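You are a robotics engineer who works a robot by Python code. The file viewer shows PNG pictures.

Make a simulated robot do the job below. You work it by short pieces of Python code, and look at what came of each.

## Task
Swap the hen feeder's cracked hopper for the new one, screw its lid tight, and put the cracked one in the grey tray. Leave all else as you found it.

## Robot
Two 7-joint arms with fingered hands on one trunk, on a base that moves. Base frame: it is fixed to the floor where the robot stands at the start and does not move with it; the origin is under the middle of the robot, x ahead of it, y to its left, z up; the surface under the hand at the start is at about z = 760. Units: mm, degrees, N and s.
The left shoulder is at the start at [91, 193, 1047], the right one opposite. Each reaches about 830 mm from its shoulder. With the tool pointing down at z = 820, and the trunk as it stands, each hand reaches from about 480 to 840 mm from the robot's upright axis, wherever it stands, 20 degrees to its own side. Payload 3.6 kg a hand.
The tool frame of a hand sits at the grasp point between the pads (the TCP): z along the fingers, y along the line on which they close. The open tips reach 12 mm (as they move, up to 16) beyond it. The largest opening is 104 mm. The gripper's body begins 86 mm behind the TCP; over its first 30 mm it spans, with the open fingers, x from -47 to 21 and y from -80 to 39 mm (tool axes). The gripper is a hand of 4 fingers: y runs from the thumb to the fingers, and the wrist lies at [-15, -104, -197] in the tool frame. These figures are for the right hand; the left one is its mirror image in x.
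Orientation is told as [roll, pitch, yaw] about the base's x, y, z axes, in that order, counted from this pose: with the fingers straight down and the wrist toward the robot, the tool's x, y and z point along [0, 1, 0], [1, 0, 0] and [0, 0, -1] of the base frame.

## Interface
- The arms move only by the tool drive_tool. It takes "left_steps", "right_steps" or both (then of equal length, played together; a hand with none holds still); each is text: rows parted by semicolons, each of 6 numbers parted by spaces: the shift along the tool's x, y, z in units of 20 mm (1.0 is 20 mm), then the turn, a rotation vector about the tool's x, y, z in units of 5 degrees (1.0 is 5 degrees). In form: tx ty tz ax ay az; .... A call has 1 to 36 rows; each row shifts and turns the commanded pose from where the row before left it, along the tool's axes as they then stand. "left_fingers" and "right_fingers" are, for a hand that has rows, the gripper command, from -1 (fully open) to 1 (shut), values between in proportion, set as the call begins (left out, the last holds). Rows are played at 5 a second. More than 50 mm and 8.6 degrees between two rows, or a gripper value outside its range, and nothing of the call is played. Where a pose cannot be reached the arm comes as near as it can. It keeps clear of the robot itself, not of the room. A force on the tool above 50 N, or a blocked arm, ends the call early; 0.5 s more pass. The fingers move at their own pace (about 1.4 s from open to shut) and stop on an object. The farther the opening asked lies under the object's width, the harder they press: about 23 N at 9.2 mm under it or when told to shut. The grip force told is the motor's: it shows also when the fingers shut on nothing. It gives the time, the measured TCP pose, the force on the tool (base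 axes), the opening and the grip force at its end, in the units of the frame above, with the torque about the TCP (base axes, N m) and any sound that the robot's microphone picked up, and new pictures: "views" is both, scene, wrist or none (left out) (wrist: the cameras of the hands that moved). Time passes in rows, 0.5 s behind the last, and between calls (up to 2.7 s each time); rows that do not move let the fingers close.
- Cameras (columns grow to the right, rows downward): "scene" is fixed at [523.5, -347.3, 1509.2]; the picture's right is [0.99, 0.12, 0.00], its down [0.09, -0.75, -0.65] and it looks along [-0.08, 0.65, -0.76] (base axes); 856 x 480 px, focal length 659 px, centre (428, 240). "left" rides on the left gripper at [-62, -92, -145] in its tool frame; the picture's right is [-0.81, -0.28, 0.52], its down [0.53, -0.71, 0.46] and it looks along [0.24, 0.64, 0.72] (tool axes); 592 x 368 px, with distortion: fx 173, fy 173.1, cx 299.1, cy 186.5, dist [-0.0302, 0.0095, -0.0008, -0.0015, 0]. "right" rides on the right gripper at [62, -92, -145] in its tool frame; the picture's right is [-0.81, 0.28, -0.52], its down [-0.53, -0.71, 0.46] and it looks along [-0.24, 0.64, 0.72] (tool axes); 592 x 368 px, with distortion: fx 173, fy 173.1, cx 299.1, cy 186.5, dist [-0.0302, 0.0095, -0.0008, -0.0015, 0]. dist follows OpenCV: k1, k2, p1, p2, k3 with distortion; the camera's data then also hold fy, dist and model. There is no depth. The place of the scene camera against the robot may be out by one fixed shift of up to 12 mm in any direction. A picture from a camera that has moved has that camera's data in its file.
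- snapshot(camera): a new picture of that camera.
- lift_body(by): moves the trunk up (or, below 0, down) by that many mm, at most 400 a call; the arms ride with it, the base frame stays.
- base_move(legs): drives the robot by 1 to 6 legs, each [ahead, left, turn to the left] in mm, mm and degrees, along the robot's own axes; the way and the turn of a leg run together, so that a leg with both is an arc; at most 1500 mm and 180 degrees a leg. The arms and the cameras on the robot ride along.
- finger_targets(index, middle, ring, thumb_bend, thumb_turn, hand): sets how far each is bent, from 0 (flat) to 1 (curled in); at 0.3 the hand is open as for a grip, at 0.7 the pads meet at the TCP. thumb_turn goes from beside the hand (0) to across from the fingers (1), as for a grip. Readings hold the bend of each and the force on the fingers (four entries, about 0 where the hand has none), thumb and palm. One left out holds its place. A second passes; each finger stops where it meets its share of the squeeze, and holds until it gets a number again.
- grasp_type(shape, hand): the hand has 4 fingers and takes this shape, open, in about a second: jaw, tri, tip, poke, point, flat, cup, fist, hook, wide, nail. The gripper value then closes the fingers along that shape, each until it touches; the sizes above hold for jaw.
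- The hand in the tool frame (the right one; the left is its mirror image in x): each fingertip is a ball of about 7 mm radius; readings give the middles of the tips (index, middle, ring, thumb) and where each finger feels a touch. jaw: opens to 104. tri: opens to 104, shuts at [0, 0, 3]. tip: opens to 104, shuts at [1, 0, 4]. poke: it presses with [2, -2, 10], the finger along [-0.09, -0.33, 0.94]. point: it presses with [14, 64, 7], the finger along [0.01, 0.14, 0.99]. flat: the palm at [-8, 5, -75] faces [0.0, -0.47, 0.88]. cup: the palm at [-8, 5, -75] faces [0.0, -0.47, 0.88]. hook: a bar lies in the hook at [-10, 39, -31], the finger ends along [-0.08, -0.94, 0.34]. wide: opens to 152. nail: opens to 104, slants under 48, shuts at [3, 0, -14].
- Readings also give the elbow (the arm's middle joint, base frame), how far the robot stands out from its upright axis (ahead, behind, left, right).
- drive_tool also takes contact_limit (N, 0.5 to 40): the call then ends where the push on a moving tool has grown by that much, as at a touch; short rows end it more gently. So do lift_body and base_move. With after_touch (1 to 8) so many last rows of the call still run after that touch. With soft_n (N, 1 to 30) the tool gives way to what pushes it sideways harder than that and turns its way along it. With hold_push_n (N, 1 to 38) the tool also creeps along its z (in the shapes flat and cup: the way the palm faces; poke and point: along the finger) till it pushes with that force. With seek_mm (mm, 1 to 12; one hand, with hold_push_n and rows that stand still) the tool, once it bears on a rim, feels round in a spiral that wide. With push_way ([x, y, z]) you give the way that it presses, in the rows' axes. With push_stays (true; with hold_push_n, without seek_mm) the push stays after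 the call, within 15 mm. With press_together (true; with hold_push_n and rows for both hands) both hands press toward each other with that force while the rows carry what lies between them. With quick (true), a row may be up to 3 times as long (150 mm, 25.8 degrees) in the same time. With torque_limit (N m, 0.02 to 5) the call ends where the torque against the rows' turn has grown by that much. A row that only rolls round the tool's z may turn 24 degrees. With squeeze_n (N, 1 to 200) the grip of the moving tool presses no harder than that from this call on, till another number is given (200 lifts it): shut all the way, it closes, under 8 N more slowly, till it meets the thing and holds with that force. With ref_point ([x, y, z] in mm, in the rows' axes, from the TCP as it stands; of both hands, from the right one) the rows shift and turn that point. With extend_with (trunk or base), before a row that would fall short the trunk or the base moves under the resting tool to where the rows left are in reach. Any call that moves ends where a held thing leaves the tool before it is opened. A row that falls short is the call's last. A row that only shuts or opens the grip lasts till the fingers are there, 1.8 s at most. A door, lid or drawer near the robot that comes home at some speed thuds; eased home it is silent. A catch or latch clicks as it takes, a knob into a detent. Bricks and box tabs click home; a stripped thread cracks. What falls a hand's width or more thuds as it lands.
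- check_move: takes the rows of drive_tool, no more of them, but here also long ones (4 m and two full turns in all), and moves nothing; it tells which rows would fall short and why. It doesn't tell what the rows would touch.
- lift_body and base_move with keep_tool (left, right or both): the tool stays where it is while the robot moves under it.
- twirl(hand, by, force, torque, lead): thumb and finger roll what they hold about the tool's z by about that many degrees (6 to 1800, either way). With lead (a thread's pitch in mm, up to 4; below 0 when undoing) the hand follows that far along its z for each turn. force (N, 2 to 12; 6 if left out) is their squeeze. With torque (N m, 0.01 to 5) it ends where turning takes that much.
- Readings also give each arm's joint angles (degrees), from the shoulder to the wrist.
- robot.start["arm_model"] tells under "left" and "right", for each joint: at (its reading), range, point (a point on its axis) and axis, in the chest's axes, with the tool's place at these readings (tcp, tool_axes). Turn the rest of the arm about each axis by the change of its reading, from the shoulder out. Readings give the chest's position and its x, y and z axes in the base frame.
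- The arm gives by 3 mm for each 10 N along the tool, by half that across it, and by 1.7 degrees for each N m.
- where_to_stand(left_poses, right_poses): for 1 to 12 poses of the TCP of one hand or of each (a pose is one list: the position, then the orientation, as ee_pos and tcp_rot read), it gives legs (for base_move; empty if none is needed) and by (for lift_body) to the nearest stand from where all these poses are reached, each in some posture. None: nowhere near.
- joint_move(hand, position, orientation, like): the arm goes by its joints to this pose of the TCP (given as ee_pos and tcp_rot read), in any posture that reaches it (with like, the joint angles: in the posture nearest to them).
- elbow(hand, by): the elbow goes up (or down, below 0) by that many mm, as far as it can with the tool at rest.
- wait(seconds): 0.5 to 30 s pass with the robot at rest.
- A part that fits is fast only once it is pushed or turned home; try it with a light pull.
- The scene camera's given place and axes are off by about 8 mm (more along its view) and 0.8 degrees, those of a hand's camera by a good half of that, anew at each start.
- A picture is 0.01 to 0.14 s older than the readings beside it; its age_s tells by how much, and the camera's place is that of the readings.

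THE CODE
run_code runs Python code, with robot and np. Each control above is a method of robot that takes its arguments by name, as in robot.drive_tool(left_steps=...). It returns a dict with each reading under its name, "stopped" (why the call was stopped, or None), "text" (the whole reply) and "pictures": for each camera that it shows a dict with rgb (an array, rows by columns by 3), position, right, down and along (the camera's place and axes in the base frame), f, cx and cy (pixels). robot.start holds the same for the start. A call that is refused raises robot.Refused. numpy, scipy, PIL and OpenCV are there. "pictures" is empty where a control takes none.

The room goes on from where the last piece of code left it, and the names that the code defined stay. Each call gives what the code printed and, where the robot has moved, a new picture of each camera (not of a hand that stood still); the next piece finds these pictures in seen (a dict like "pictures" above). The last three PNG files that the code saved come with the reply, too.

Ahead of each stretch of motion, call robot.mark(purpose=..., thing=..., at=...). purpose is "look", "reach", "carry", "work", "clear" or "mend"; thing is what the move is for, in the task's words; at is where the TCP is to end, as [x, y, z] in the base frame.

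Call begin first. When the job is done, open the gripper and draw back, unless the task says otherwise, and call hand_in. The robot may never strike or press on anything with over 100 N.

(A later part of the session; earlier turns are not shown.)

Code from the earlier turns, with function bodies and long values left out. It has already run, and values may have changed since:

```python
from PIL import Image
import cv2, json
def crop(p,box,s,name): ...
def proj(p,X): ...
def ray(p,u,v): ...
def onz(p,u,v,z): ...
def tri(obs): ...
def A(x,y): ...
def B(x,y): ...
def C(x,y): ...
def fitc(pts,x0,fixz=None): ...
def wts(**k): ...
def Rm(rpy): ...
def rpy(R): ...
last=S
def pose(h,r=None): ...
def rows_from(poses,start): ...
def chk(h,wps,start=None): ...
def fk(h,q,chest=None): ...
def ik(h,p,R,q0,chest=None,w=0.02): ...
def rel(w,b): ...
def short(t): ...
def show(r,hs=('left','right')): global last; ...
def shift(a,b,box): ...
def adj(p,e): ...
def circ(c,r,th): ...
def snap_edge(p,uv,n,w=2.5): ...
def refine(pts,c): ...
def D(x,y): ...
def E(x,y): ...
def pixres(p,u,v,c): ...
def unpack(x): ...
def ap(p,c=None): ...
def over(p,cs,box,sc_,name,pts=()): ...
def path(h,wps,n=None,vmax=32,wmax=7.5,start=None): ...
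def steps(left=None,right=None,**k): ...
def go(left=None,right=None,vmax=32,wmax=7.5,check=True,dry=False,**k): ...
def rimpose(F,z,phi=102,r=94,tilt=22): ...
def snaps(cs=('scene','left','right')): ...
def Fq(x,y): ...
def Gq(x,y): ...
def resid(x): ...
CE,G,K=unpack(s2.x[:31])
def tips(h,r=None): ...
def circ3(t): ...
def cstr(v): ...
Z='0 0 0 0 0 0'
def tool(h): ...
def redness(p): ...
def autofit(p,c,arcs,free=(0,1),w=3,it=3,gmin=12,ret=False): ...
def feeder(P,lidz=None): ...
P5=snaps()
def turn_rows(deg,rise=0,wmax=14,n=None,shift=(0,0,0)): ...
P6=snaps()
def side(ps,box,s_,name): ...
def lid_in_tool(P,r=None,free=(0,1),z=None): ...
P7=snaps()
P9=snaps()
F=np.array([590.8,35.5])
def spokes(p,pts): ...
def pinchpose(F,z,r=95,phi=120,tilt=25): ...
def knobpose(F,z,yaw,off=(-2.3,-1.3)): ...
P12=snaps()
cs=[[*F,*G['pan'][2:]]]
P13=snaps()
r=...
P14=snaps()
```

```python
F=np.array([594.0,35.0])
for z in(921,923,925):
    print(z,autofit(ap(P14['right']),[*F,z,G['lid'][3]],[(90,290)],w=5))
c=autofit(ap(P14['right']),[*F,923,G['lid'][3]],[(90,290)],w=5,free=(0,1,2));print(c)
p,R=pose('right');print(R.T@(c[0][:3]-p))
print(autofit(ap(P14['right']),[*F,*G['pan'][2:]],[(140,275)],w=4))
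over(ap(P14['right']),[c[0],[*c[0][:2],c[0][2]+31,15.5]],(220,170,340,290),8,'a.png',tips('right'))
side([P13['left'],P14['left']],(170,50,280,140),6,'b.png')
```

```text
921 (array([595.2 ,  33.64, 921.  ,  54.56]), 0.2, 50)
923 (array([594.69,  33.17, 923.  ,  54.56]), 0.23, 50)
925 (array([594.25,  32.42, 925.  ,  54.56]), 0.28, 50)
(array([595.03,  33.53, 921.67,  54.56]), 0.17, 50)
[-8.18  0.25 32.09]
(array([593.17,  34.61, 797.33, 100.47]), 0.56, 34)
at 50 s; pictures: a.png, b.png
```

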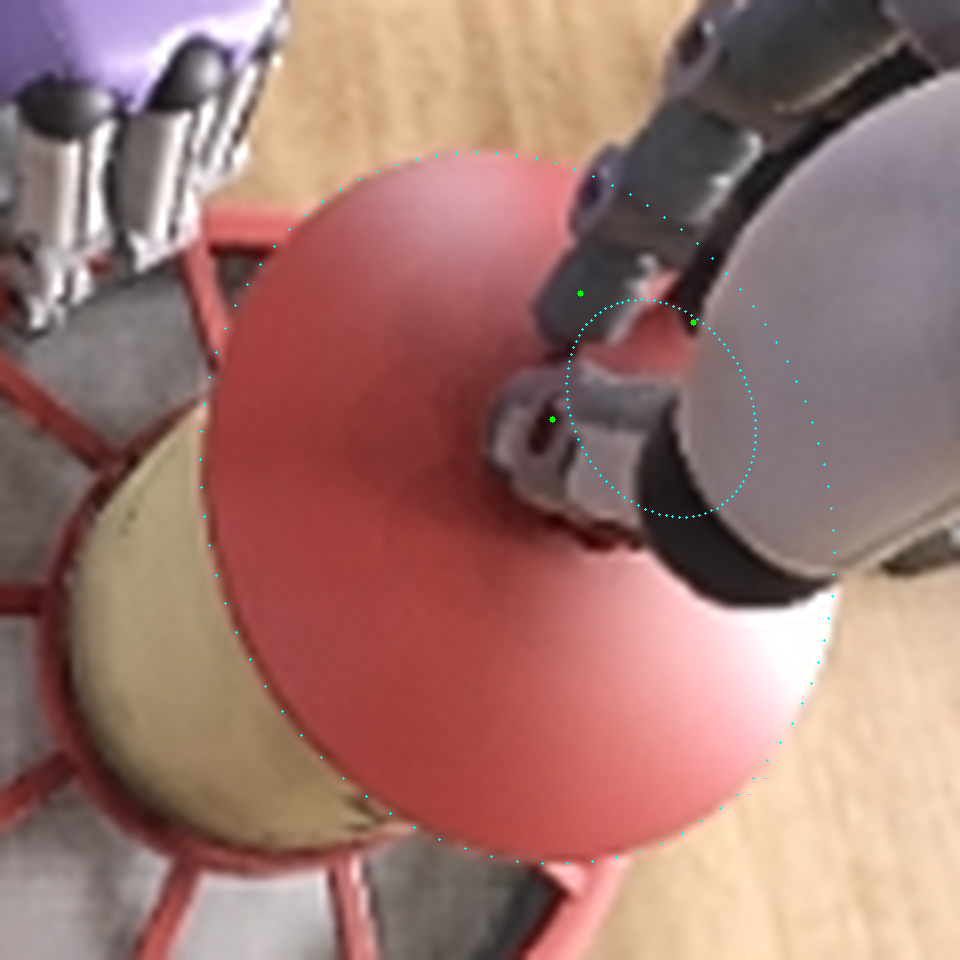

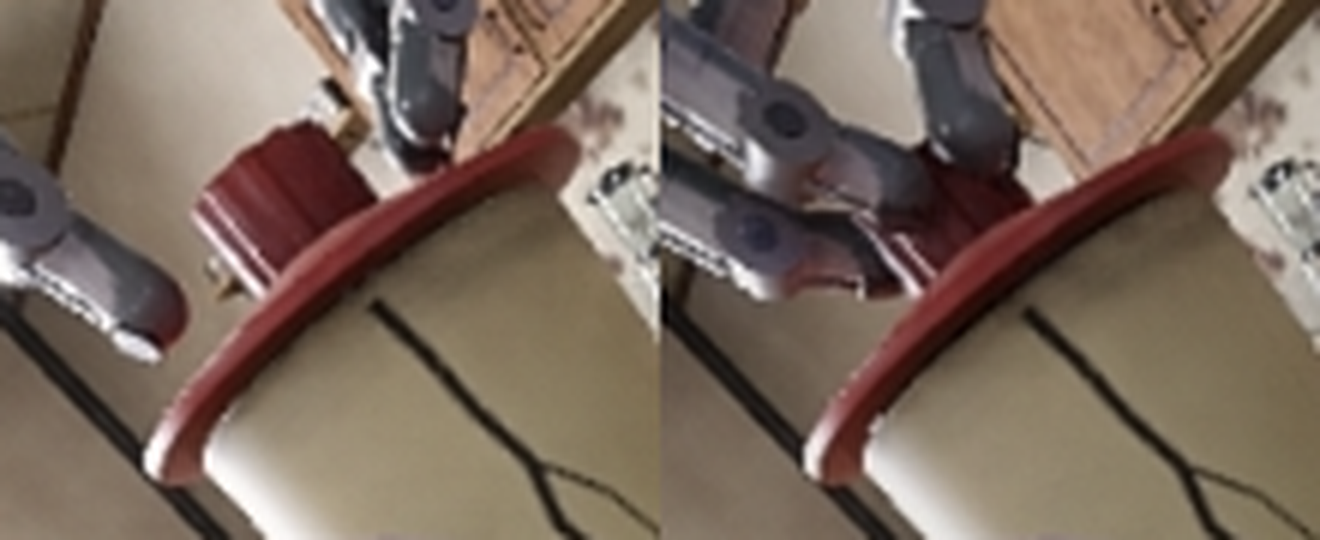

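```python
F=np.array([594.2,34.5])
def swing(F,z,yaw1,off=(0,-1),lead=2,wmax=17):
    p,R=pose('right');y0=last['right_tcp_rot'][2]
    m=int(np.ceil(abs(yaw1-y0)/wmax))+1
    v=np.ones(m);v[[0,-1]]=.5;u=np.cumsum(v)/v.sum()
    d0=p-np.array(knobpose(F,z,y0,off)[:3]);ps=[(p,R)]*lead
    for t in u:
        w=knobpose(F,z,y0+(yaw1-y0)*t,off)
        ps.append((np.array(w[:3])+d0*np.array([max(0,1-3*t)]*2+[1-t]),Rm(w[3:])))
    return rows_from(ps,(p,R))
r=show(robot.drive_tool(right_steps=swing(F,949.5,-118),right_fingers=0.05));tool('right')
P15=snaps();feeder(P15);print(lid_in_tool(P15,z=922),lid_in_tool(P15,z=922,free=(0,1,2)))
print('scene lid',autofit(ap(P15['scene']),[*F,922.5,G['lid'][3]],[(-160,40)],w=4))
side([P13['left'],P15['left']],(170,50,280,140),6,'b.png')
```

```text
Traceback (most recent call last):
  File "code30", line 12, in <module>
    r=show(robot.drive_tool(right_steps=swing(F,949.5,-118),right_fingers=0.05));tool('right')
           ~~~~~~~~~~~~~~~~^^^^^^^^^^^^^^^^^^^^^^^^^^^^^^^^^^^^^^^^^^^^^^^^^^^^
Refused: row 4 steps farther than a row can; nothing moved
at 50 s; pictures: scene
```

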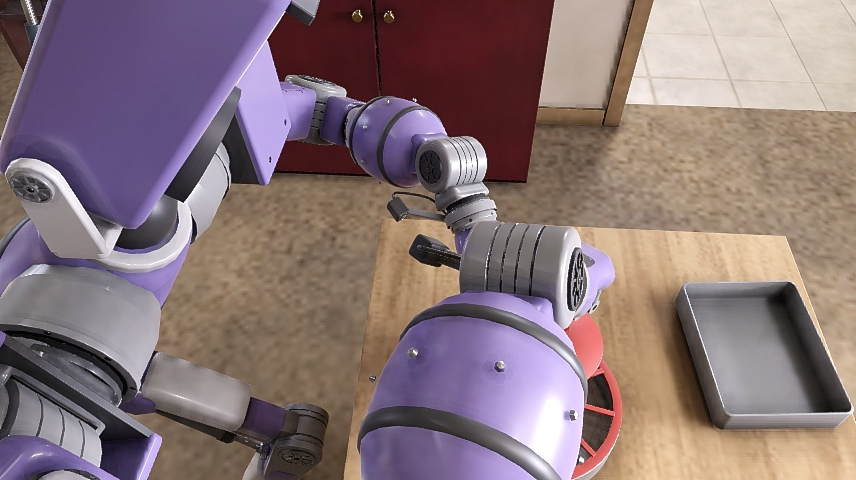

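```python
def swing(F,z,yaw1,off=(0,-1),wmax=17):
    p,R=pose('right');y0=last['right_tcp_rot'][2];sg=np.sign(yaw1-y0)
    w1=np.array(knobpose(F,p[2],y0,off));w2=np.array(knobpose(F,p[2],y0+sg*7,off))
    a=rows_from([(p,R),((p+w1[:3])/2,R),(w2[:3],Rm(w2[3:]))],(p,R))
    return dict(right_steps=a+'; '+turn_rows(yaw1-y0-sg*7,z-p[2],wmax=wmax))
st=swing(F,949.5,-118,off=(0,0))
r=show(robot.drive_tool(**st,right_fingers=0.05));tool('right')
P15=snaps();feeder(P15);print(lid_in_tool(P15,z=922),lid_in_tool(P15,z=922,free=(0,1,2)))
print('scene lid',autofit(ap(P15['scene']),[*F,922.5,G['lid'][3]],[(-160,40)],w=4))
side([P13['left'],P15['left']],(170,50,280,140),6,'b.png')
```

```text
t 55.0 stopped: None base [113.9, 1.9, 0.1] chest [184.3, 0.5, 1058.5]
left [545.2, 116.0, 790.9] [0.0, -24.8, -60.0] F [3.0, -1.3, -0.8] T [0.13, 0.09, 0.11] open 1.2 grip 12.3 ff [13.7, 0.0, 0.1, 0.0, 11.1, 0.0]
   tips [[-4.2, 2.7, 5.0], [9.1, -1.8, -59.9], [26.1, -3.7, -66.3], [4.6, -10.8, 2.2]] q [39.0, 54.1, -13.2, 130.0, 79.9, -48.4, -25.5] elbow [241.1, 438.2, 856.6]
right [596.1, 35.6, 950.8] [-0.4, -0.3, -118.4] F [-0.1, -0.3, 0.4] T [0.0, -0.02, -0.01] open 48.8 grip 0.1 ff [0.1, 0.0, 0.0, 0.0, 0.0, 0.0]
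   tips [[7.7, 32.1, 4.3], [-8.3, 32.5, 4.3], [-25.0, -7.2, -56.2], [-0.8, -32.4, 2.6]] q [156.2, -13.0, -121.3, 58.8, -45.8, 115.2, -4.0] elbow [464.5, -98.5, 1184.0]
  | right joints allow a turn about the tool's z of: [170.0, -180.0]
  | stops so far: 1
right touch None
 scene pan (array([594.02,  35.66, 797.33, 100.47]), 0.21, 51)
(array([593.49,  32.18, 922.  ,  54.56]), array([-0.47,  4.09, 28.83]), 0.25) (array([593.3 ,  31.75, 920.55,  54.56]), array([-0.42,  4.56, 30.27]), 0.15)
scene lid (array([593.37,  33.25, 922.5 ,  54.56]), 0.24, 50)
at 55 s; pictures: scene, right, b.png
```

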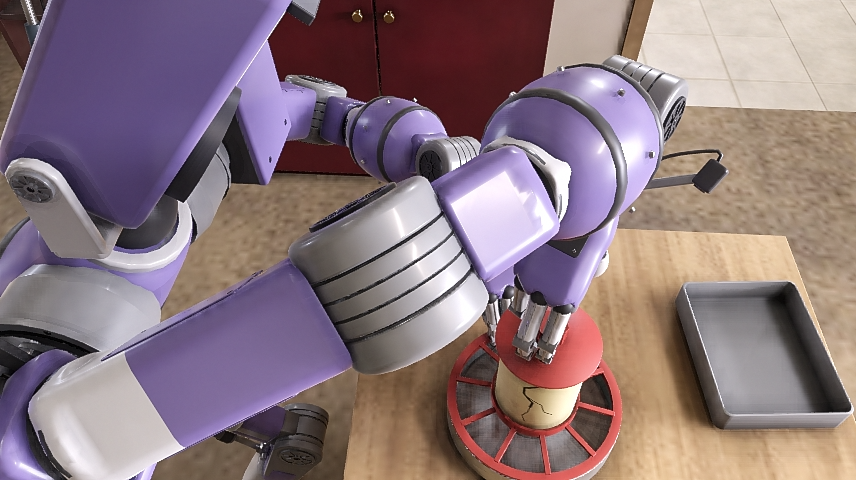

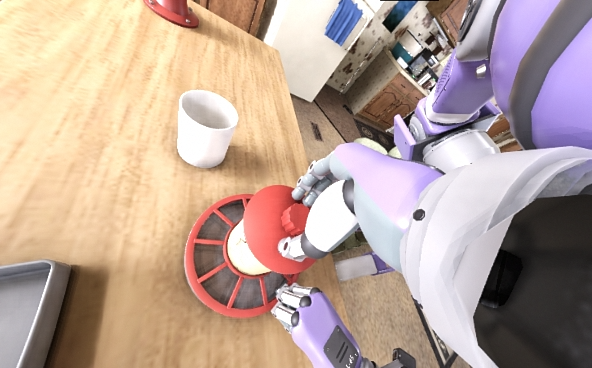

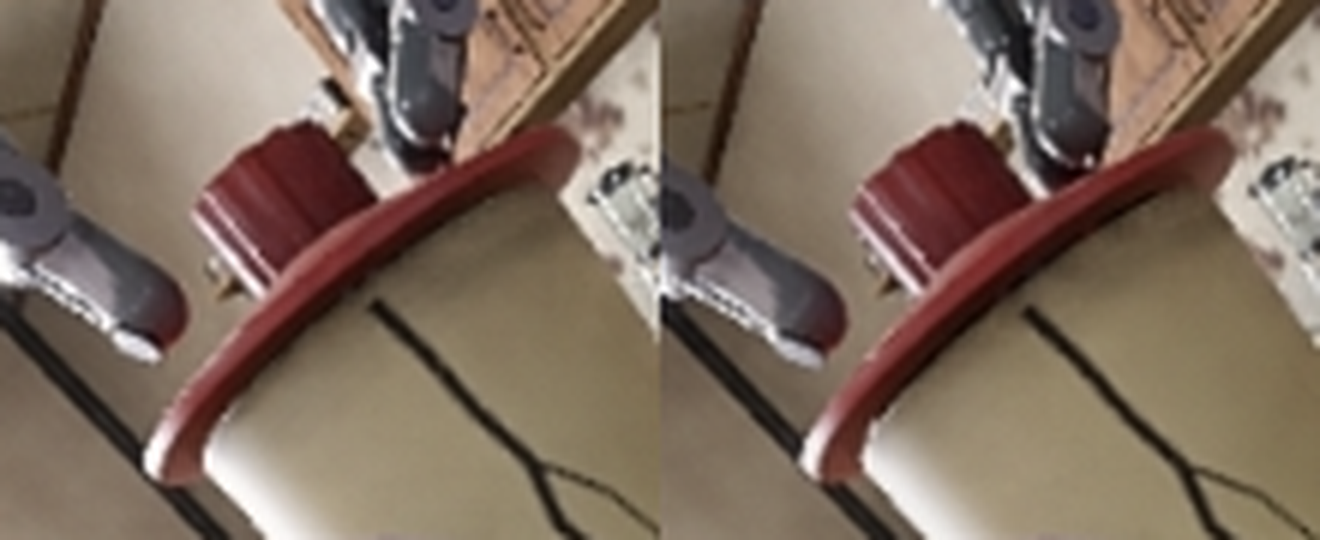

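```python
r=show(robot.drive_tool(right_steps=cstr(np.array([-0.3,4.0,2.0,0,0,0])/20)+'; '+'; '.join([Z]*5),right_fingers=1),['right']);tool('right')
def tcirc(h='right'):
    t=last[h+'_touch'];return circ3([t[0],t[1],t[1],t[3]])
print(circ3(r['right_fingertips']),tcirc())
P16=snaps();print(lid_in_tool(P16,z=922,free=(0,1,2)))
side([P15['left'],P16['left']],(170,50,280,140),6,'b.png')
```

```text
t 56.6 stopped: None base [113.8, 1.9, 0.1] chest [184.4, 0.4, 1057.9]
right [594.3, 30.7, 948.4] [-0.3, 0.0, -118.2] F [0.1, -0.2, 0.7] T [-0.04, 0.02, -0.01] open 24.5 grip 15.7 ff [4.5, 5.6, 0.1, 0.0, 9.7, 0.1]
   tips [[9.5, 15.6, 4.0], [-9.4, 17.8, 3.8], [-25.1, -7.0, -56.6], [0.6, -22.7, 2.7]] q [155.8, -11.5, -119.7, 60.9, -47.1, 115.1, -2.7] elbow [467.5, -104.8, 1186.9]
  | right joints allow a turn about the tool's z of: [170.0, -180.0]
  | stops so far: 1
right touch [[6.3, 11.2, 4.5], [-5.9, 13.3, 5.6], None, [0.4, -17.8, 2.9]]
(array([-2.11, -1.89]), np.float64(20.990709861486057)) (array([-2.28, -2.15]), np.float64(15.873104881997877))
(array([593.57,  33.  , 922.03,  54.56]), array([-1.6 , -1.68, 26.38]), 0.14)
at 57 s; pictures: scene, right, b.png
```

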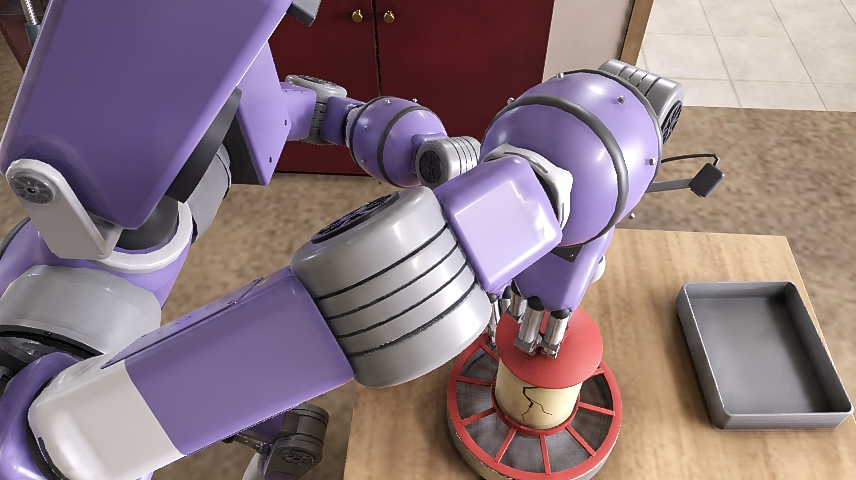

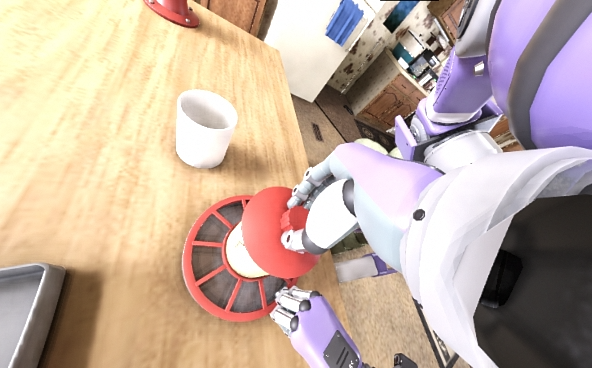

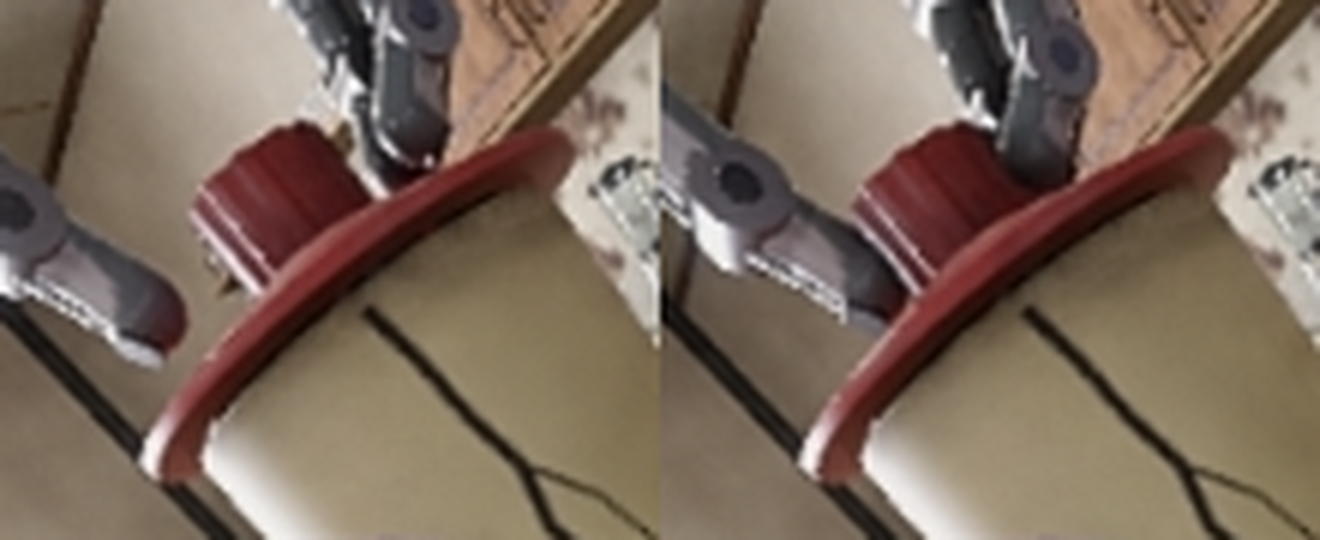

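```python
r=show(robot.drive_tool(right_steps=turn_rows(178,1.0,wmax=13),ref_point=[-1.7,-1.8,0],torque_limit=1.0));tool('right')
P17=snaps();print(tcirc(),lid_in_tool(P17,z=922,free=(0,1,2)))
R17=r
if not r['stopped']:
    robot.mark(purpose='work',thing="hen feeder's lid (lift off)",at=[594,35,962])
    r=show(robot.drive_tool(right_steps='; '.join(['0 0 -0.1 0 0 0']*6),contact_limit=3.5));tool('right');tool('left')
    P18=snaps()
    side([P17['left'],P18['left']],(170,40,290,140),5,'b.png')
```

```text
t 60.1 stopped: None base [113.8, 1.9, 0.1] chest [183.5, 0.1, 1058.7]
left [544.8, 115.9, 791.1] [0.1, -24.7, -60.2] F [2.8, -3.0, 1.6] T [0.19, 0.1, 0.07] open 0.0 grip 11.6 ff [16.6, 0.0, 0.1, 0.1, 11.9, 0.0]
   tips [[-1.3, 5.2, 3.4], [9.1, -1.8, -59.9], [26.1, -3.7, -66.3], [4.6, -11.2, 1.0]] q [39.0, 54.0, -13.5, 129.8, 79.9, -48.3, -25.9] elbow [240.1, 440.3, 860.3]
right [591.5, 36.8, 952.1] [-0.2, -0.3, 60.1] F [-4.4, 2.0, 5.9] T [0.1, -0.17, 0.0] open 14.2 grip 23.1 ff [9.2, 13.9, 0.0, 0.0, 21.5, 0.0]
   tips [[9.7, 9.6, 2.6], [-8.6, 13.7, 4.1], [-24.6, -3.9, -66.4], [2.8, -16.0, 2.2]] q [140.4, 33.0, -88.8, 111.1, -88.1, 59.0, -158.3] elbow [468.8, -339.2, 1121.9]
  | right joints allow a turn about the tool's z of: [340.0, -10.0]
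  | stops so far: 1
right touch [[8.1, 8.5, 4.3], [-4.9, 13.3, 9.4], None, [3.5, -15.1, 2.3]]
(array([-3.01, -1.58]), np.float64(15.002612536391972)) (array([595.15,  34.81, 920.86,  54.56]), array([-4.04, -0.07, 31.26]), 0.2)
t 61.4 stopped: stopped in row 4 (right hand): the force on the tool changed by as much as was asked; the commanded pose now lies on the row's line, as far along as the tool got base [113.8, 1.9, 0.1] chest [183.9, 0.2, 1058.7]
left [545.2, 115.8, 791.2] [0.1, -24.3, -60.0] F [2.7, -1.8, 0.9] T [0.17, 0.12, 0.1] open 0.0 grip 11.6 ff [16.3, 0.0, 0.0, 0.0, 12.1, 0.0]
   tips [[-1.8, 3.6, 4.1], [9.1, -1.8, -59.9], [26.1, -3.7, -66.3], [4.5, -11.1, 1.8]] q [39.4, 54.0, -13.7, 130.0, 79.2, -48.7, -25.0] elbow [243.1, 439.0, 862.5]
right [591.8, 36.1, 952.7] [-0.3, -0.6, 60.3] F [-3.4, 2.4, -0.2] T [0.09, -0.08, -0.01] open 12.0 grip 22.8 ff [9.1, 13.4, 0.1, 0.0, 20.9, 0.0]
   tips [[9.7, 9.6, 2.6], [-8.6, 14.2, 4.5], [-24.6, -3.9, -66.4], [2.8, -16.0, 2.2]] q [140.3, 33.2, -88.6, 111.3, -88.3, 59.0, -158.2] elbow [468.9, -338.8, 1121.6]
  | right joints allow a turn about the tool's z of: [340.0, -10.0]
  | stops so far: 1
  | stopped in row 4 (right hand): the force on the tool changed by as much as was asked; the commanded pose now lies on the row's line, as far along as the tool got
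right touch [[8.9, 8.4, 2.7], [-6.3, 12.8, 10.6], None, [3.0, -15.0, 2.4]]
left touch [[-3.3, 6.9, -7.1], None, None, [4.2, -6.4, 5.0]]
at 61 s; pictures: scene, right, b.png
```

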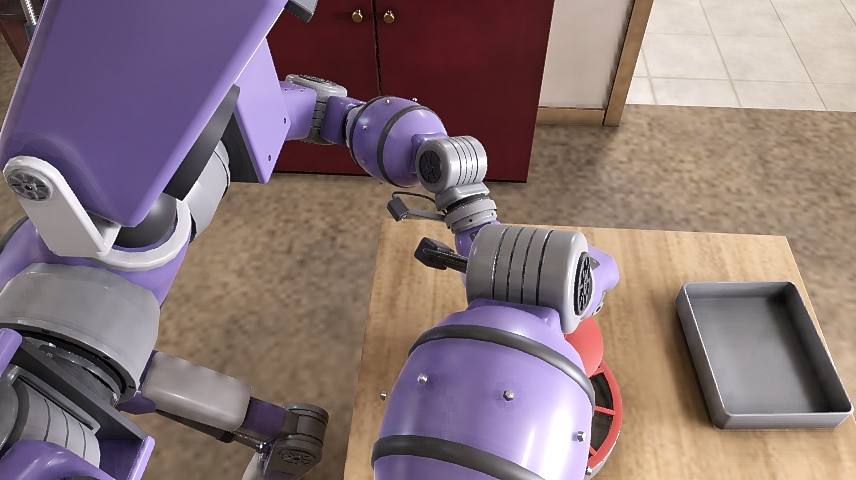

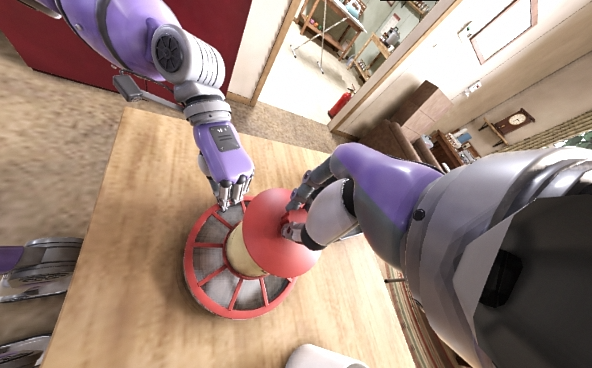

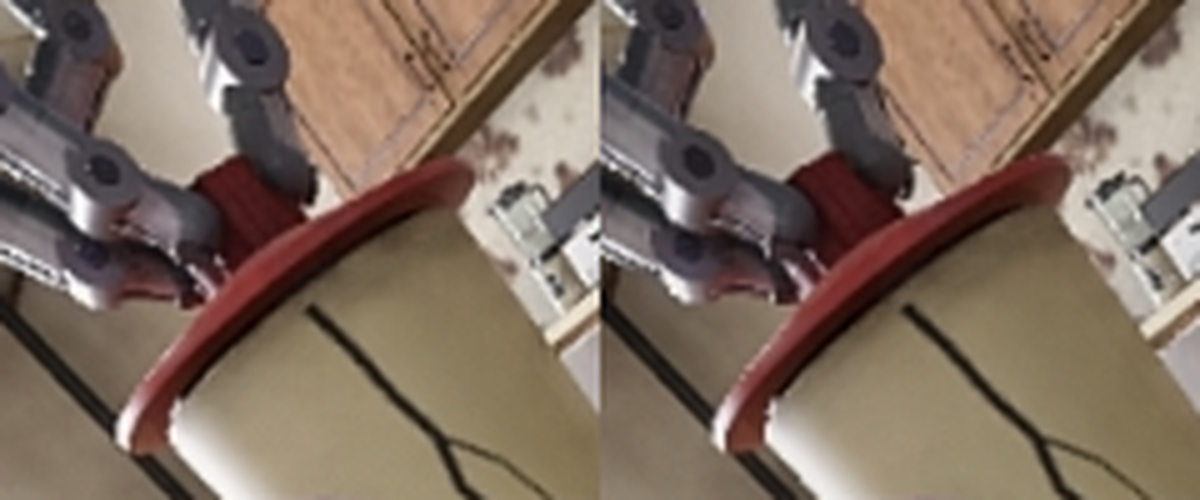

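```python
r=show(robot.drive_tool(right_steps='; '.join(['0 0 -0.1 0 0 0']*7),contact_limit=4));tool('right');tool('left')
P19=snaps();print(lid_in_tool(P19,z=r['right_ee_pos'][2]-31,free=(0,1,2)))
side([P18['left'],P19['left']],(160,30,290,140),5,'b.png')
```

```text
t 62.5 stopped: stopped in row 3 (right hand): the force on the tool changed by as much as was asked; the commanded pose now lies on the row's line, as far along as the tool got base [113.8, 1.9, 0.1] chest [183.9, 0.2, 1058.7]
left [546.7, 116.7, 792.0] [-0.2, -24.1, -59.5] F [1.6, -1.8, 0.3] T [0.2, 0.09, 0.14] open 0.0 grip 11.9 ff [16.5, 0.0, 0.1, 0.0, 12.4, 0.1]
   tips [[-4.5, 2.8, 4.3], [9.1, -1.8, -59.9], [26.1, -3.7, -66.3], [4.2, -11.1, 2.9]] q [39.9, 53.9, -13.9, 130.0, 78.6, -49.1, -24.0] elbow [241.3, 441.3, 862.0]
right [590.5, 37.9, 953.2] [0.2, -0.2, 60.3] F [-3.9, 2.0, -0.5] T [0.12, -0.05, 0.02] open 11.9 grip 22.4 ff [7.8, 11.6, 0.0, 0.0, 19.6, 0.0]
   tips [[9.0, 9.1, 2.4], [-11.7, 14.0, 5.1], [-24.6, -3.9, -66.4], [4.0, -14.7, 1.7]] q [140.2, 32.9, -88.4, 110.9, -87.7, 59.4, -158.4] elbow [469.1, -335.3, 1118.6]
  | right joints allow a turn about the tool's z of: [340.0, -10.0]
  | stops so far: 1
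  | stopped in row 3 (right hand): the force on the tool changed by as much as was asked; the commanded pose now lies on the row's line, as far along as the tool got
right touch [[5.7, 9.1, 7.9], [-10.2, 13.3, 9.5], None, [3.0, -13.9, 2.2]]
left touch [[-5.4, 5.1, -9.0], None, None, [3.4, -7.2, 5.6]]
(array([596.25,  34.04, 920.9 ,  54.56]), array([-7.02, -0.62, 32.27]), 0.16)
at 62 s; pictures: scene, b.png
```

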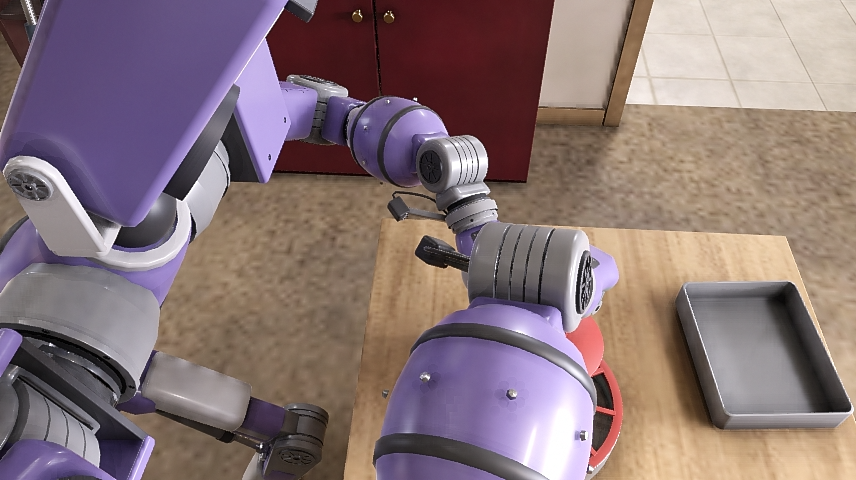

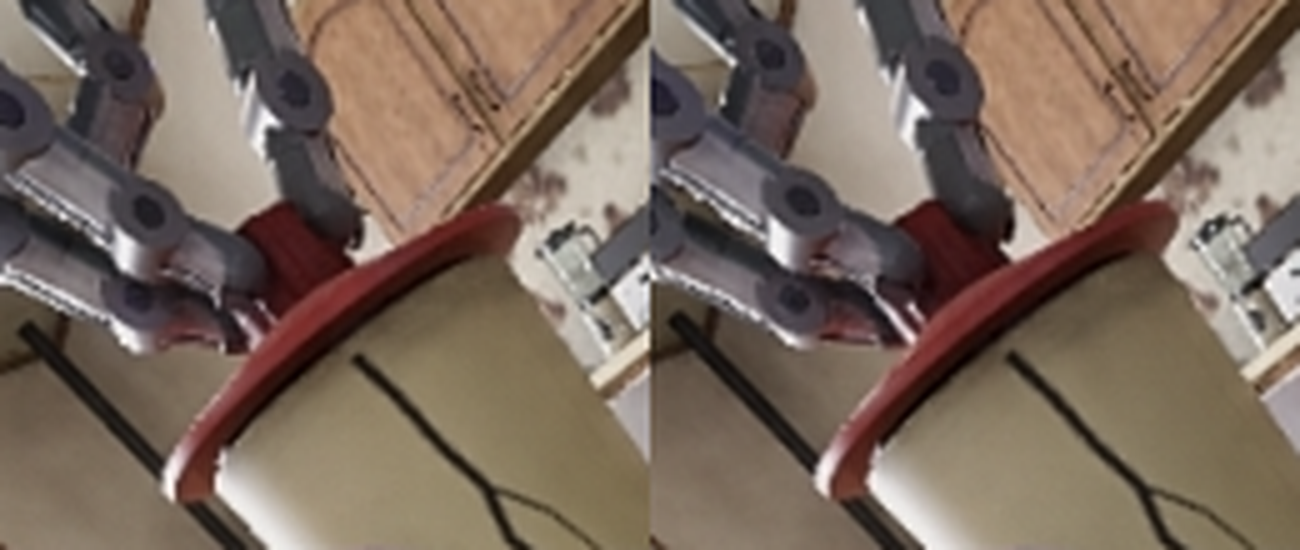

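```python
def rect(p,c,w=70,z0=890,z1=965,s=6):
    # vertical plane through the axis, facing the camera
    d=np.r_[c[:2],0]-np.r_[p['position'][:2],0];d/=np.linalg.norm(d);e=np.array([d[1],-d[0],0])
    a,z=np.meshgrid(np.arange(-w,w,1/s),np.arange(z1,z0,-1/s))
    X=np.r_[c[:2],0]+a[...,None]*e+z[...,None]*np.array([0,0,1.])
    uv=proj(p,X.reshape(-1,3)).reshape(*a.shape,2).astype(np.float32)
    return cv2.remap(p['rgb'],uv[...,0],uv[...,1],cv2.INTER_CUBIC)
ims=[rect(ap(P['left']),c,w=62,z0=905,z1=970,s=5) for P,c in[(P13,[590.5,35]),(P15,[593.5,33.5]),(P17,[594.5,34]),(P19,[595,34])]]
Image.fromarray(np.concatenate([np.concatenate(ims[:2],1),np.concatenate(ims[2:],1)],0)).save('a.png')
ims2=[rect(ap(P['left']),c,w=62,z0=895,z1=960,s=5) for P,c in[(P5,[587,50.8]),(P6,[586.8,50.7]),(P7,[585.3,51.7]),(P9,[585.7,51])]]
Image.fromarray(np.concatenate([np.concatenate(ims2[:2],1),np.concatenate(ims2[2:],1)],0)).save('b.png')
import matplotlib;matplotlib.use('Agg');import matplotlib.pyplot as plt
fig,ax=plt.subplots(2,1,figsize=(12,9))
for i,im in enumerate(ims):
    pf=im[:,330:360].astype(float).mean(1);ax[0].plot(970-np.arange(len(pf))/5,pf[:,1],label='G%d'%i);ax[1].plot(970-np.arange(len(pf))/5,pf[:,0],label='R%d'%i)
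for a in ax:a.legend();a.grid();a.set_xlim(915,945)
plt.savefig('c.png')
```

```text
Traceback (most recent call last):
  File "code35", line 13, in <module>
    import matplotlib;matplotlib.use('Agg');import matplotlib.pyplot as plt
    ^^^^^^^^^^^^^^^^^
ModuleNotFoundError: No module named 'matplotlib'
at 62 s; pictures: a.png, b.png
```

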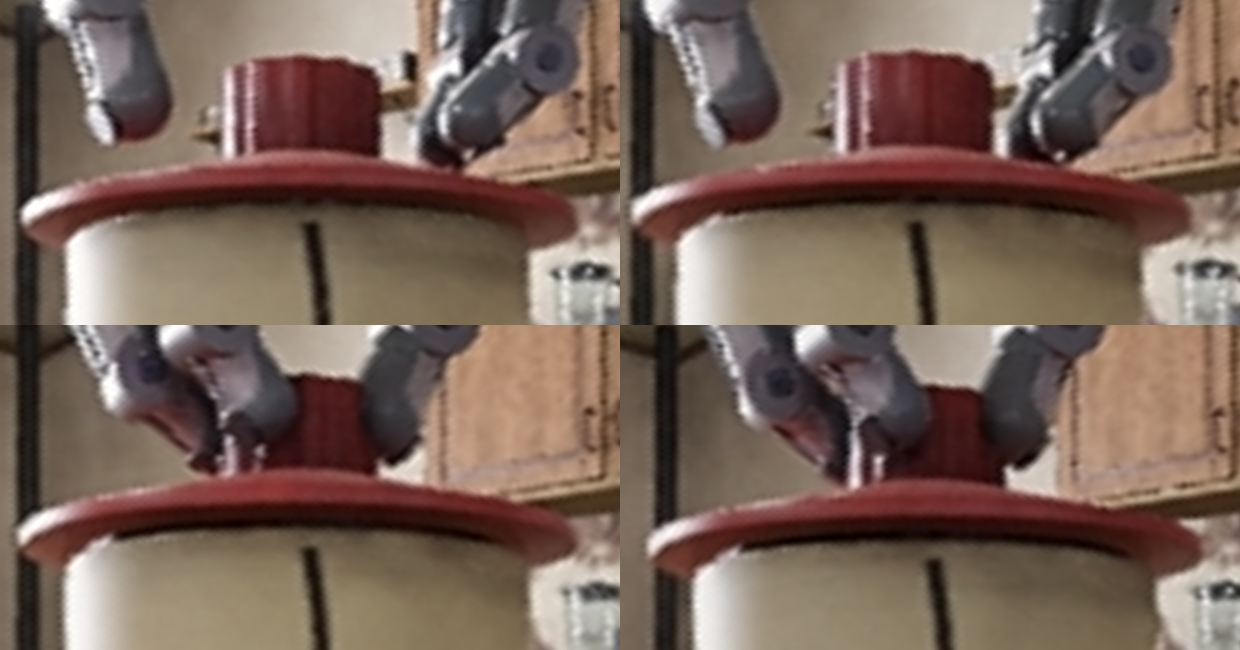

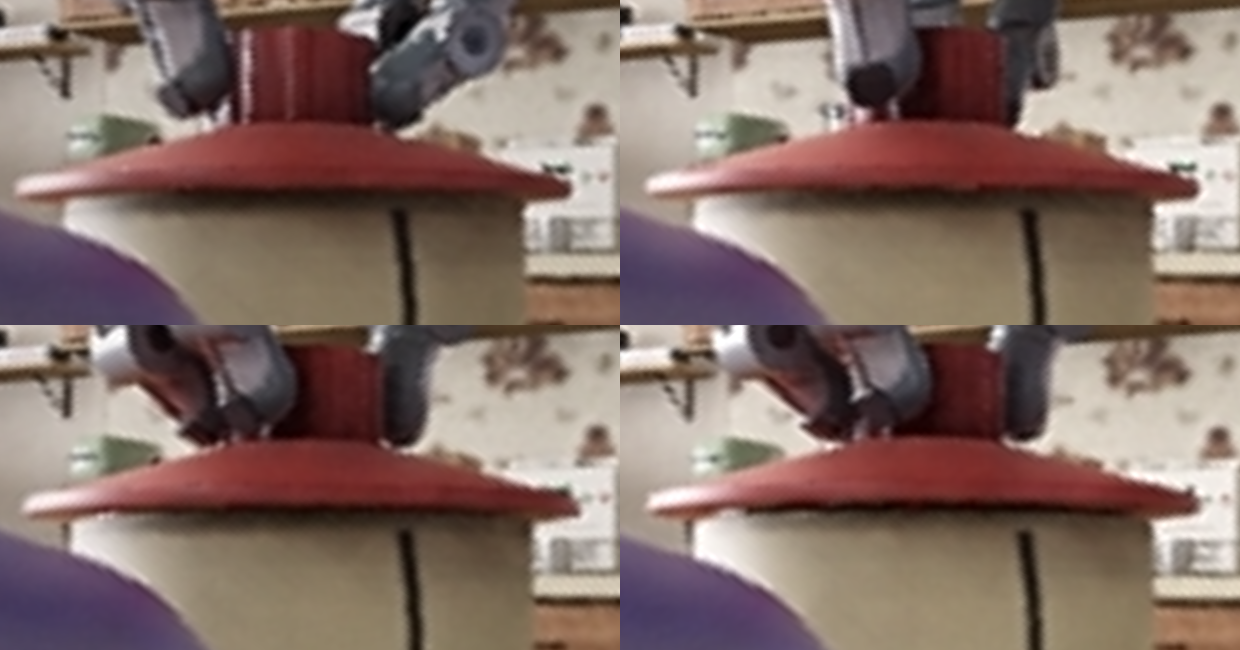

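```python
def lidfit(P=None,zguess=None,c0=None):
    P=P or snaps(('right',));p,R=pose('right');yaw=last['right_tcp_rot'][2]
    c=np.array([*(F if c0 is None else c0),zguess or LZ,G['lid'][3]])
    c=autofit(ap(P['right']),c,[(yaw+30,yaw+230)],w=5)[0]
    c,e,n=autofit(ap(P['right']),c,[(yaw+30,yaw+230)],w=2,free=(0,1,2))
    t=R.T@(c[:3]-p);print('  lid',c[:3],'in tool',t,'res',e);return c[:3],t,e
def regrip(yaw,z,sq,want=(-0.8,-1.2,27.3)):
    r=show(robot.drive_tool(**swing(F,z,yaw,off=(0,0)),right_fingers=0.1),['right'])
    if r['stopped']: return None
    c,t,e=lidfit()
    d=t-np.array(want)
    if e>.4 or abs(d).max()>6: print('odd fit');return None
    r=show(robot.drive_tool(right_steps=cstr([*d/20,0,0,0])+'; '+'; '.join([Z]*5),right_fingers=1,squeeze_n=sq),['right']);tool('right')
    return lidfit()
F=np.array([594.5,34.0]);LZ=922.
robot.mark(purpose='work',thing="hen feeder's lid (unscrew)",at=[594,34,950])
g=regrip(-125,949.5,12)
if g and last['right_grip_force']>6:
    t=g[1]
    r=show(robot.drive_tool(right_steps=turn_rows(187,0.8,wmax=14),ref_point=[float(t[0]),float(t[1]),0],torque_limit=0.8));tool('right')
    P20=snaps();lidfit(P20)
    ims=[rect(ap(P['left']),c,w=62,z0=905,z1=970,s=5) for P,c in[(P17,[594.5,34]),(P20,[595,34])]]
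    Image.fromarray(np.concatenate(ims,1)).save('a.png')
```

```text
t 67.8 stopped: None base [113.8, 1.9, 0.1] chest [183.9, 0.5, 1059.1]
right [597.5, 31.8, 950.5] [0.2, -0.5, -125.8] F [0.7, 0.0, 0.3] T [0.03, 0.0, -0.02] open 47.2 grip 0.0 ff [0.0, 0.0, 0.0, 0.1, 0.1, 0.0]
   tips [[9.6, 30.6, 4.5], [-9.6, 31.0, 4.0], [-24.9, -7.1, -56.4], [-0.2, -31.8, 3.4]] q [156.0, -13.5, -124.2, 56.2, -41.1, 115.5, 0.6] elbow [466.0, -95.2, 1183.8]
  | right joints allow a turn about the tool's z of: [160.0, -190.0]
  | stops so far: 1
  lid [592.94  33.37 922.28] in tool [-4.71  1.15 28.22] res 0.2
t 69.5 stopped: None base [113.8, 1.9, 0.1] chest [183.8, 0.5, 1059.1]
right [592.7, 32.1, 949.4] [0.2, -0.4, -125.3] F [-1.2, 0.7, 0.0] T [0.06, -0.02, -0.03] open 24.5 grip 5.7 ff [0.8, 0.4, 0.1, 0.1, 1.2, 0.0]
   tips [[8.8, 15.8, 4.9], [-9.1, 17.1, 3.5], [-24.9, -7.1, -56.4], [0.6, -24.8, 2.3]] q [156.4, -13.1, -123.8, 57.9, -40.9, 114.8, 1.4] elbow [464.8, -98.8, 1188.9]
  | right joints allow a turn about the tool's z of: [160.0, -190.0]
  | stops so far: 1
right touch [[4.9, 11.1, 4.5], [-7.5, 11.0, 4.2], None, [-0.4, -17.9, 3.3]]
  lid [592.5   34.88 922.28] in tool [-1.87 -2.34 27.1 ] res 0.17
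at 69 s; pictures: scene, right
```

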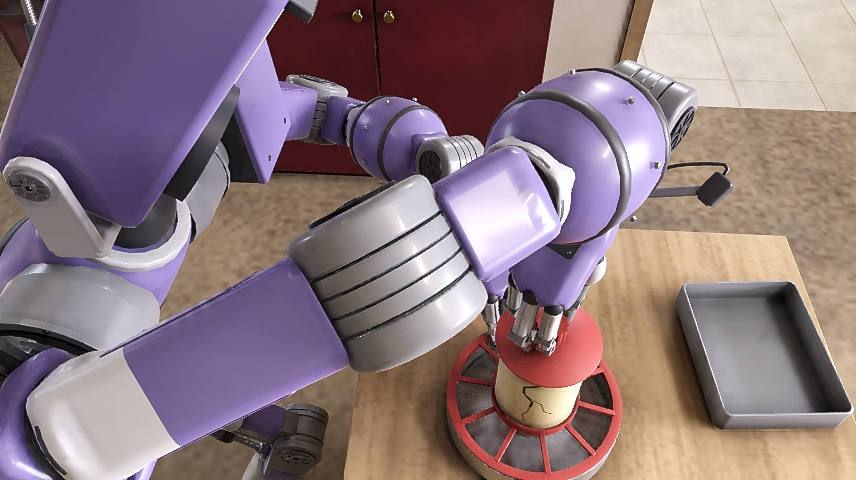

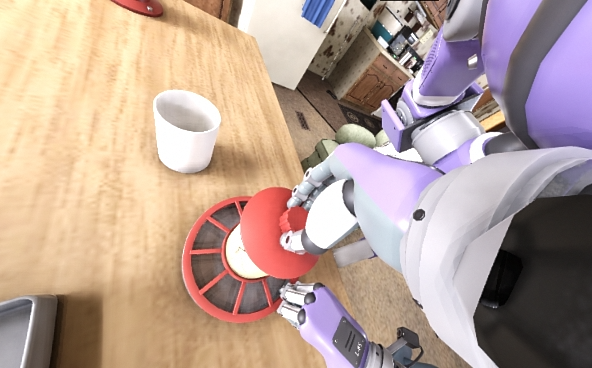

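```python
r=show(robot.drive_tool(right_steps=Z+'; '+Z+'; '+turn_rows(187,0.8,wmax=14),ref_point=[-1.3,-2.0,0],torque_limit=0.8));tool('right')
P20=snaps();lidfit(P20)
ims=[rect(ap(P['left']),c,w=62,z0=905,z1=970,s=5) for P,c in[(P17,[594.5,34]),(P20,[594,34])]]
Image.fromarray(np.concatenate(ims,1)).save('a.png')
```

```text
t 73.4 stopped: None base [113.8, 1.9, 0.1] chest [184.4, 0.6, 1058.7]
left [545.9, 117.2, 791.5] [0.0, -24.1, -59.7] F [1.5, 2.8, 1.8] T [0.19, 0.08, 0.09] open 0.0 grip 12.3 ff [12.6, 0.0, 0.0, 0.0, 13.5, 0.0]
   tips [[-5.3, 3.1, 4.2], [9.1, -1.8, -59.9], [26.1, -3.7, -66.3], [3.7, -11.0, 2.8]] q [39.9, 54.2, -13.5, 130.4, 78.8, -49.2, -23.8] elbow [242.7, 443.1, 860.9]
right [593.0, 37.3, 951.6] [0.1, 0.4, 61.4] F [-1.0, -0.2, 2.1] T [0.05, -0.04, -0.05] open 18.7 grip 11.9 ff [3.6, 6.8, 0.1, 0.1, 10.5, 0.0]
   tips [[8.9, 10.8, 2.4], [-8.8, 14.3, 3.7], [-24.7, -3.8, -65.9], [1.0, -18.3, 2.6]] q [140.6, 32.6, -88.6, 109.9, -86.2, 59.6, -160.4] elbow [471.9, -333.8, 1121.9]
  | right joints allow a turn about the tool's z of: [350.0, 0.0]
  | stops so far: 1
right touch [[8.4, 9.6, 2.8], [-4.7, 12.3, 10.9], None, [1.9, -16.9, 2.8]]
  lid [593.13  34.02 921.39] in tool [-1.74 -2.6  30.23] res 0.16
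at 73 s; pictures: scene, right, a.png
```

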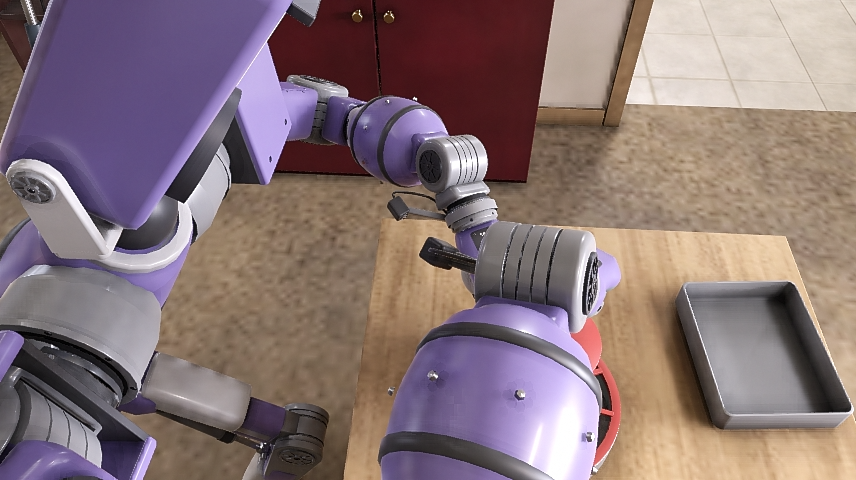

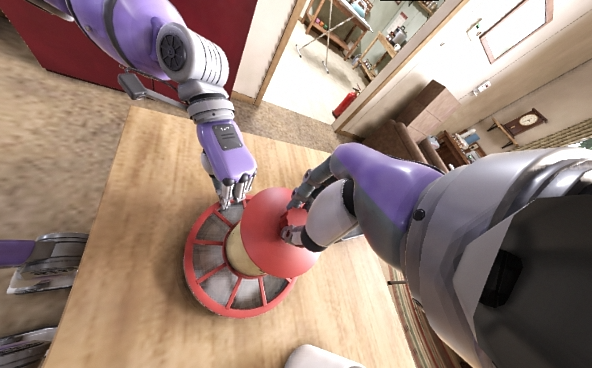

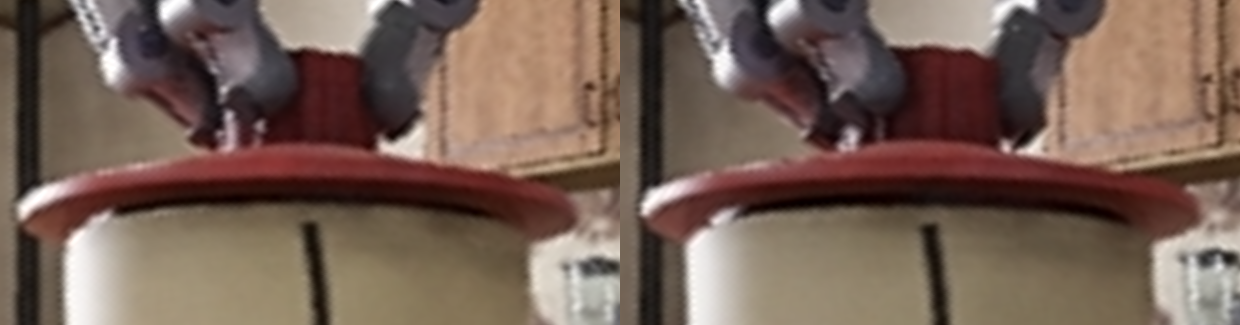

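```python
robot.mark(purpose='work',thing="hen feeder's lid (lift off)",at=[593,37,965])
r=show(robot.drive_tool(right_steps='; '.join(['0 0 -0.1 0 0 0']*7),contact_limit=5.5));tool('right');tool('left')
P21=snaps();lidfit(P21,zguess=r['right_ee_pos'][2]-30.5)
ims=[rect(ap(P['left']),c,w=62,z0=905,z1=985,s=5) for P,c in[(P20,[594,34]),(P21,[594,34])]]
Image.fromarray(np.concatenate(ims,1)).save('a.png')
```

```text
t 74.8 stopped: stopped in row 4 (right hand): the force on the tool changed by as much as was asked; the commanded pose now lies on the row's line, as far along as the tool got base [113.9, 1.9, 0.1] chest [184.6, 0.5, 1058.7]
left [546.0, 117.3, 791.5] [-0.2, -23.8, -59.5] F [1.6, -1.2, 1.8] T [0.1, 0.08, 0.09] open 0.0 grip 11.8 ff [11.8, 0.0, 0.0, 0.0, 11.0, 0.1]
   tips [[-5.3, 3.1, 4.2], [9.1, -1.8, -59.9], [26.1, -3.7, -66.3], [3.4, -11.0, 2.8]] q [40.2, 54.2, -13.7, 130.4, 78.5, -49.5, -23.2] elbow [243.0, 442.9, 860.9]
right [592.1, 36.6, 953.8] [0.1, 0.1, 61.4] F [-0.1, 0.4, 0.8] T [0.1, -0.05, -0.05] open 15.2 grip 11.9 ff [4.4, 8.1, 0.0, 0.0, 11.1, 0.0]
   tips [[9.2, 10.8, 3.1], [-9.3, 13.4, 4.7], [-24.7, -3.8, -65.9], [1.9, -19.1, 2.6]] q [140.6, 32.7, -88.3, 110.1, -86.3, 59.7, -160.2] elbow [470.7, -334.9, 1116.3]
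  | right joints allow a turn about the tool's z of: [350.0, 0.0]
  | stops so far: 1
  | stopped in row 4 (right hand): the force on the tool changed by as much as was asked; the commanded pose now lies on the row's line, as far along as the tool got
right touch [[7.7, 8.4, 2.3], [-4.9, 12.2, 10.8], None, [1.2, -16.9, 3.4]]
left touch [[-5.9, 4.5, -3.8], None, None, [2.2, -6.5, 5.2]]
  lid [594.7   34.33 922.89] in tool [-3.42 -0.7  30.91] res 0.25
at 75 s; pictures: scene, right, a.png
```

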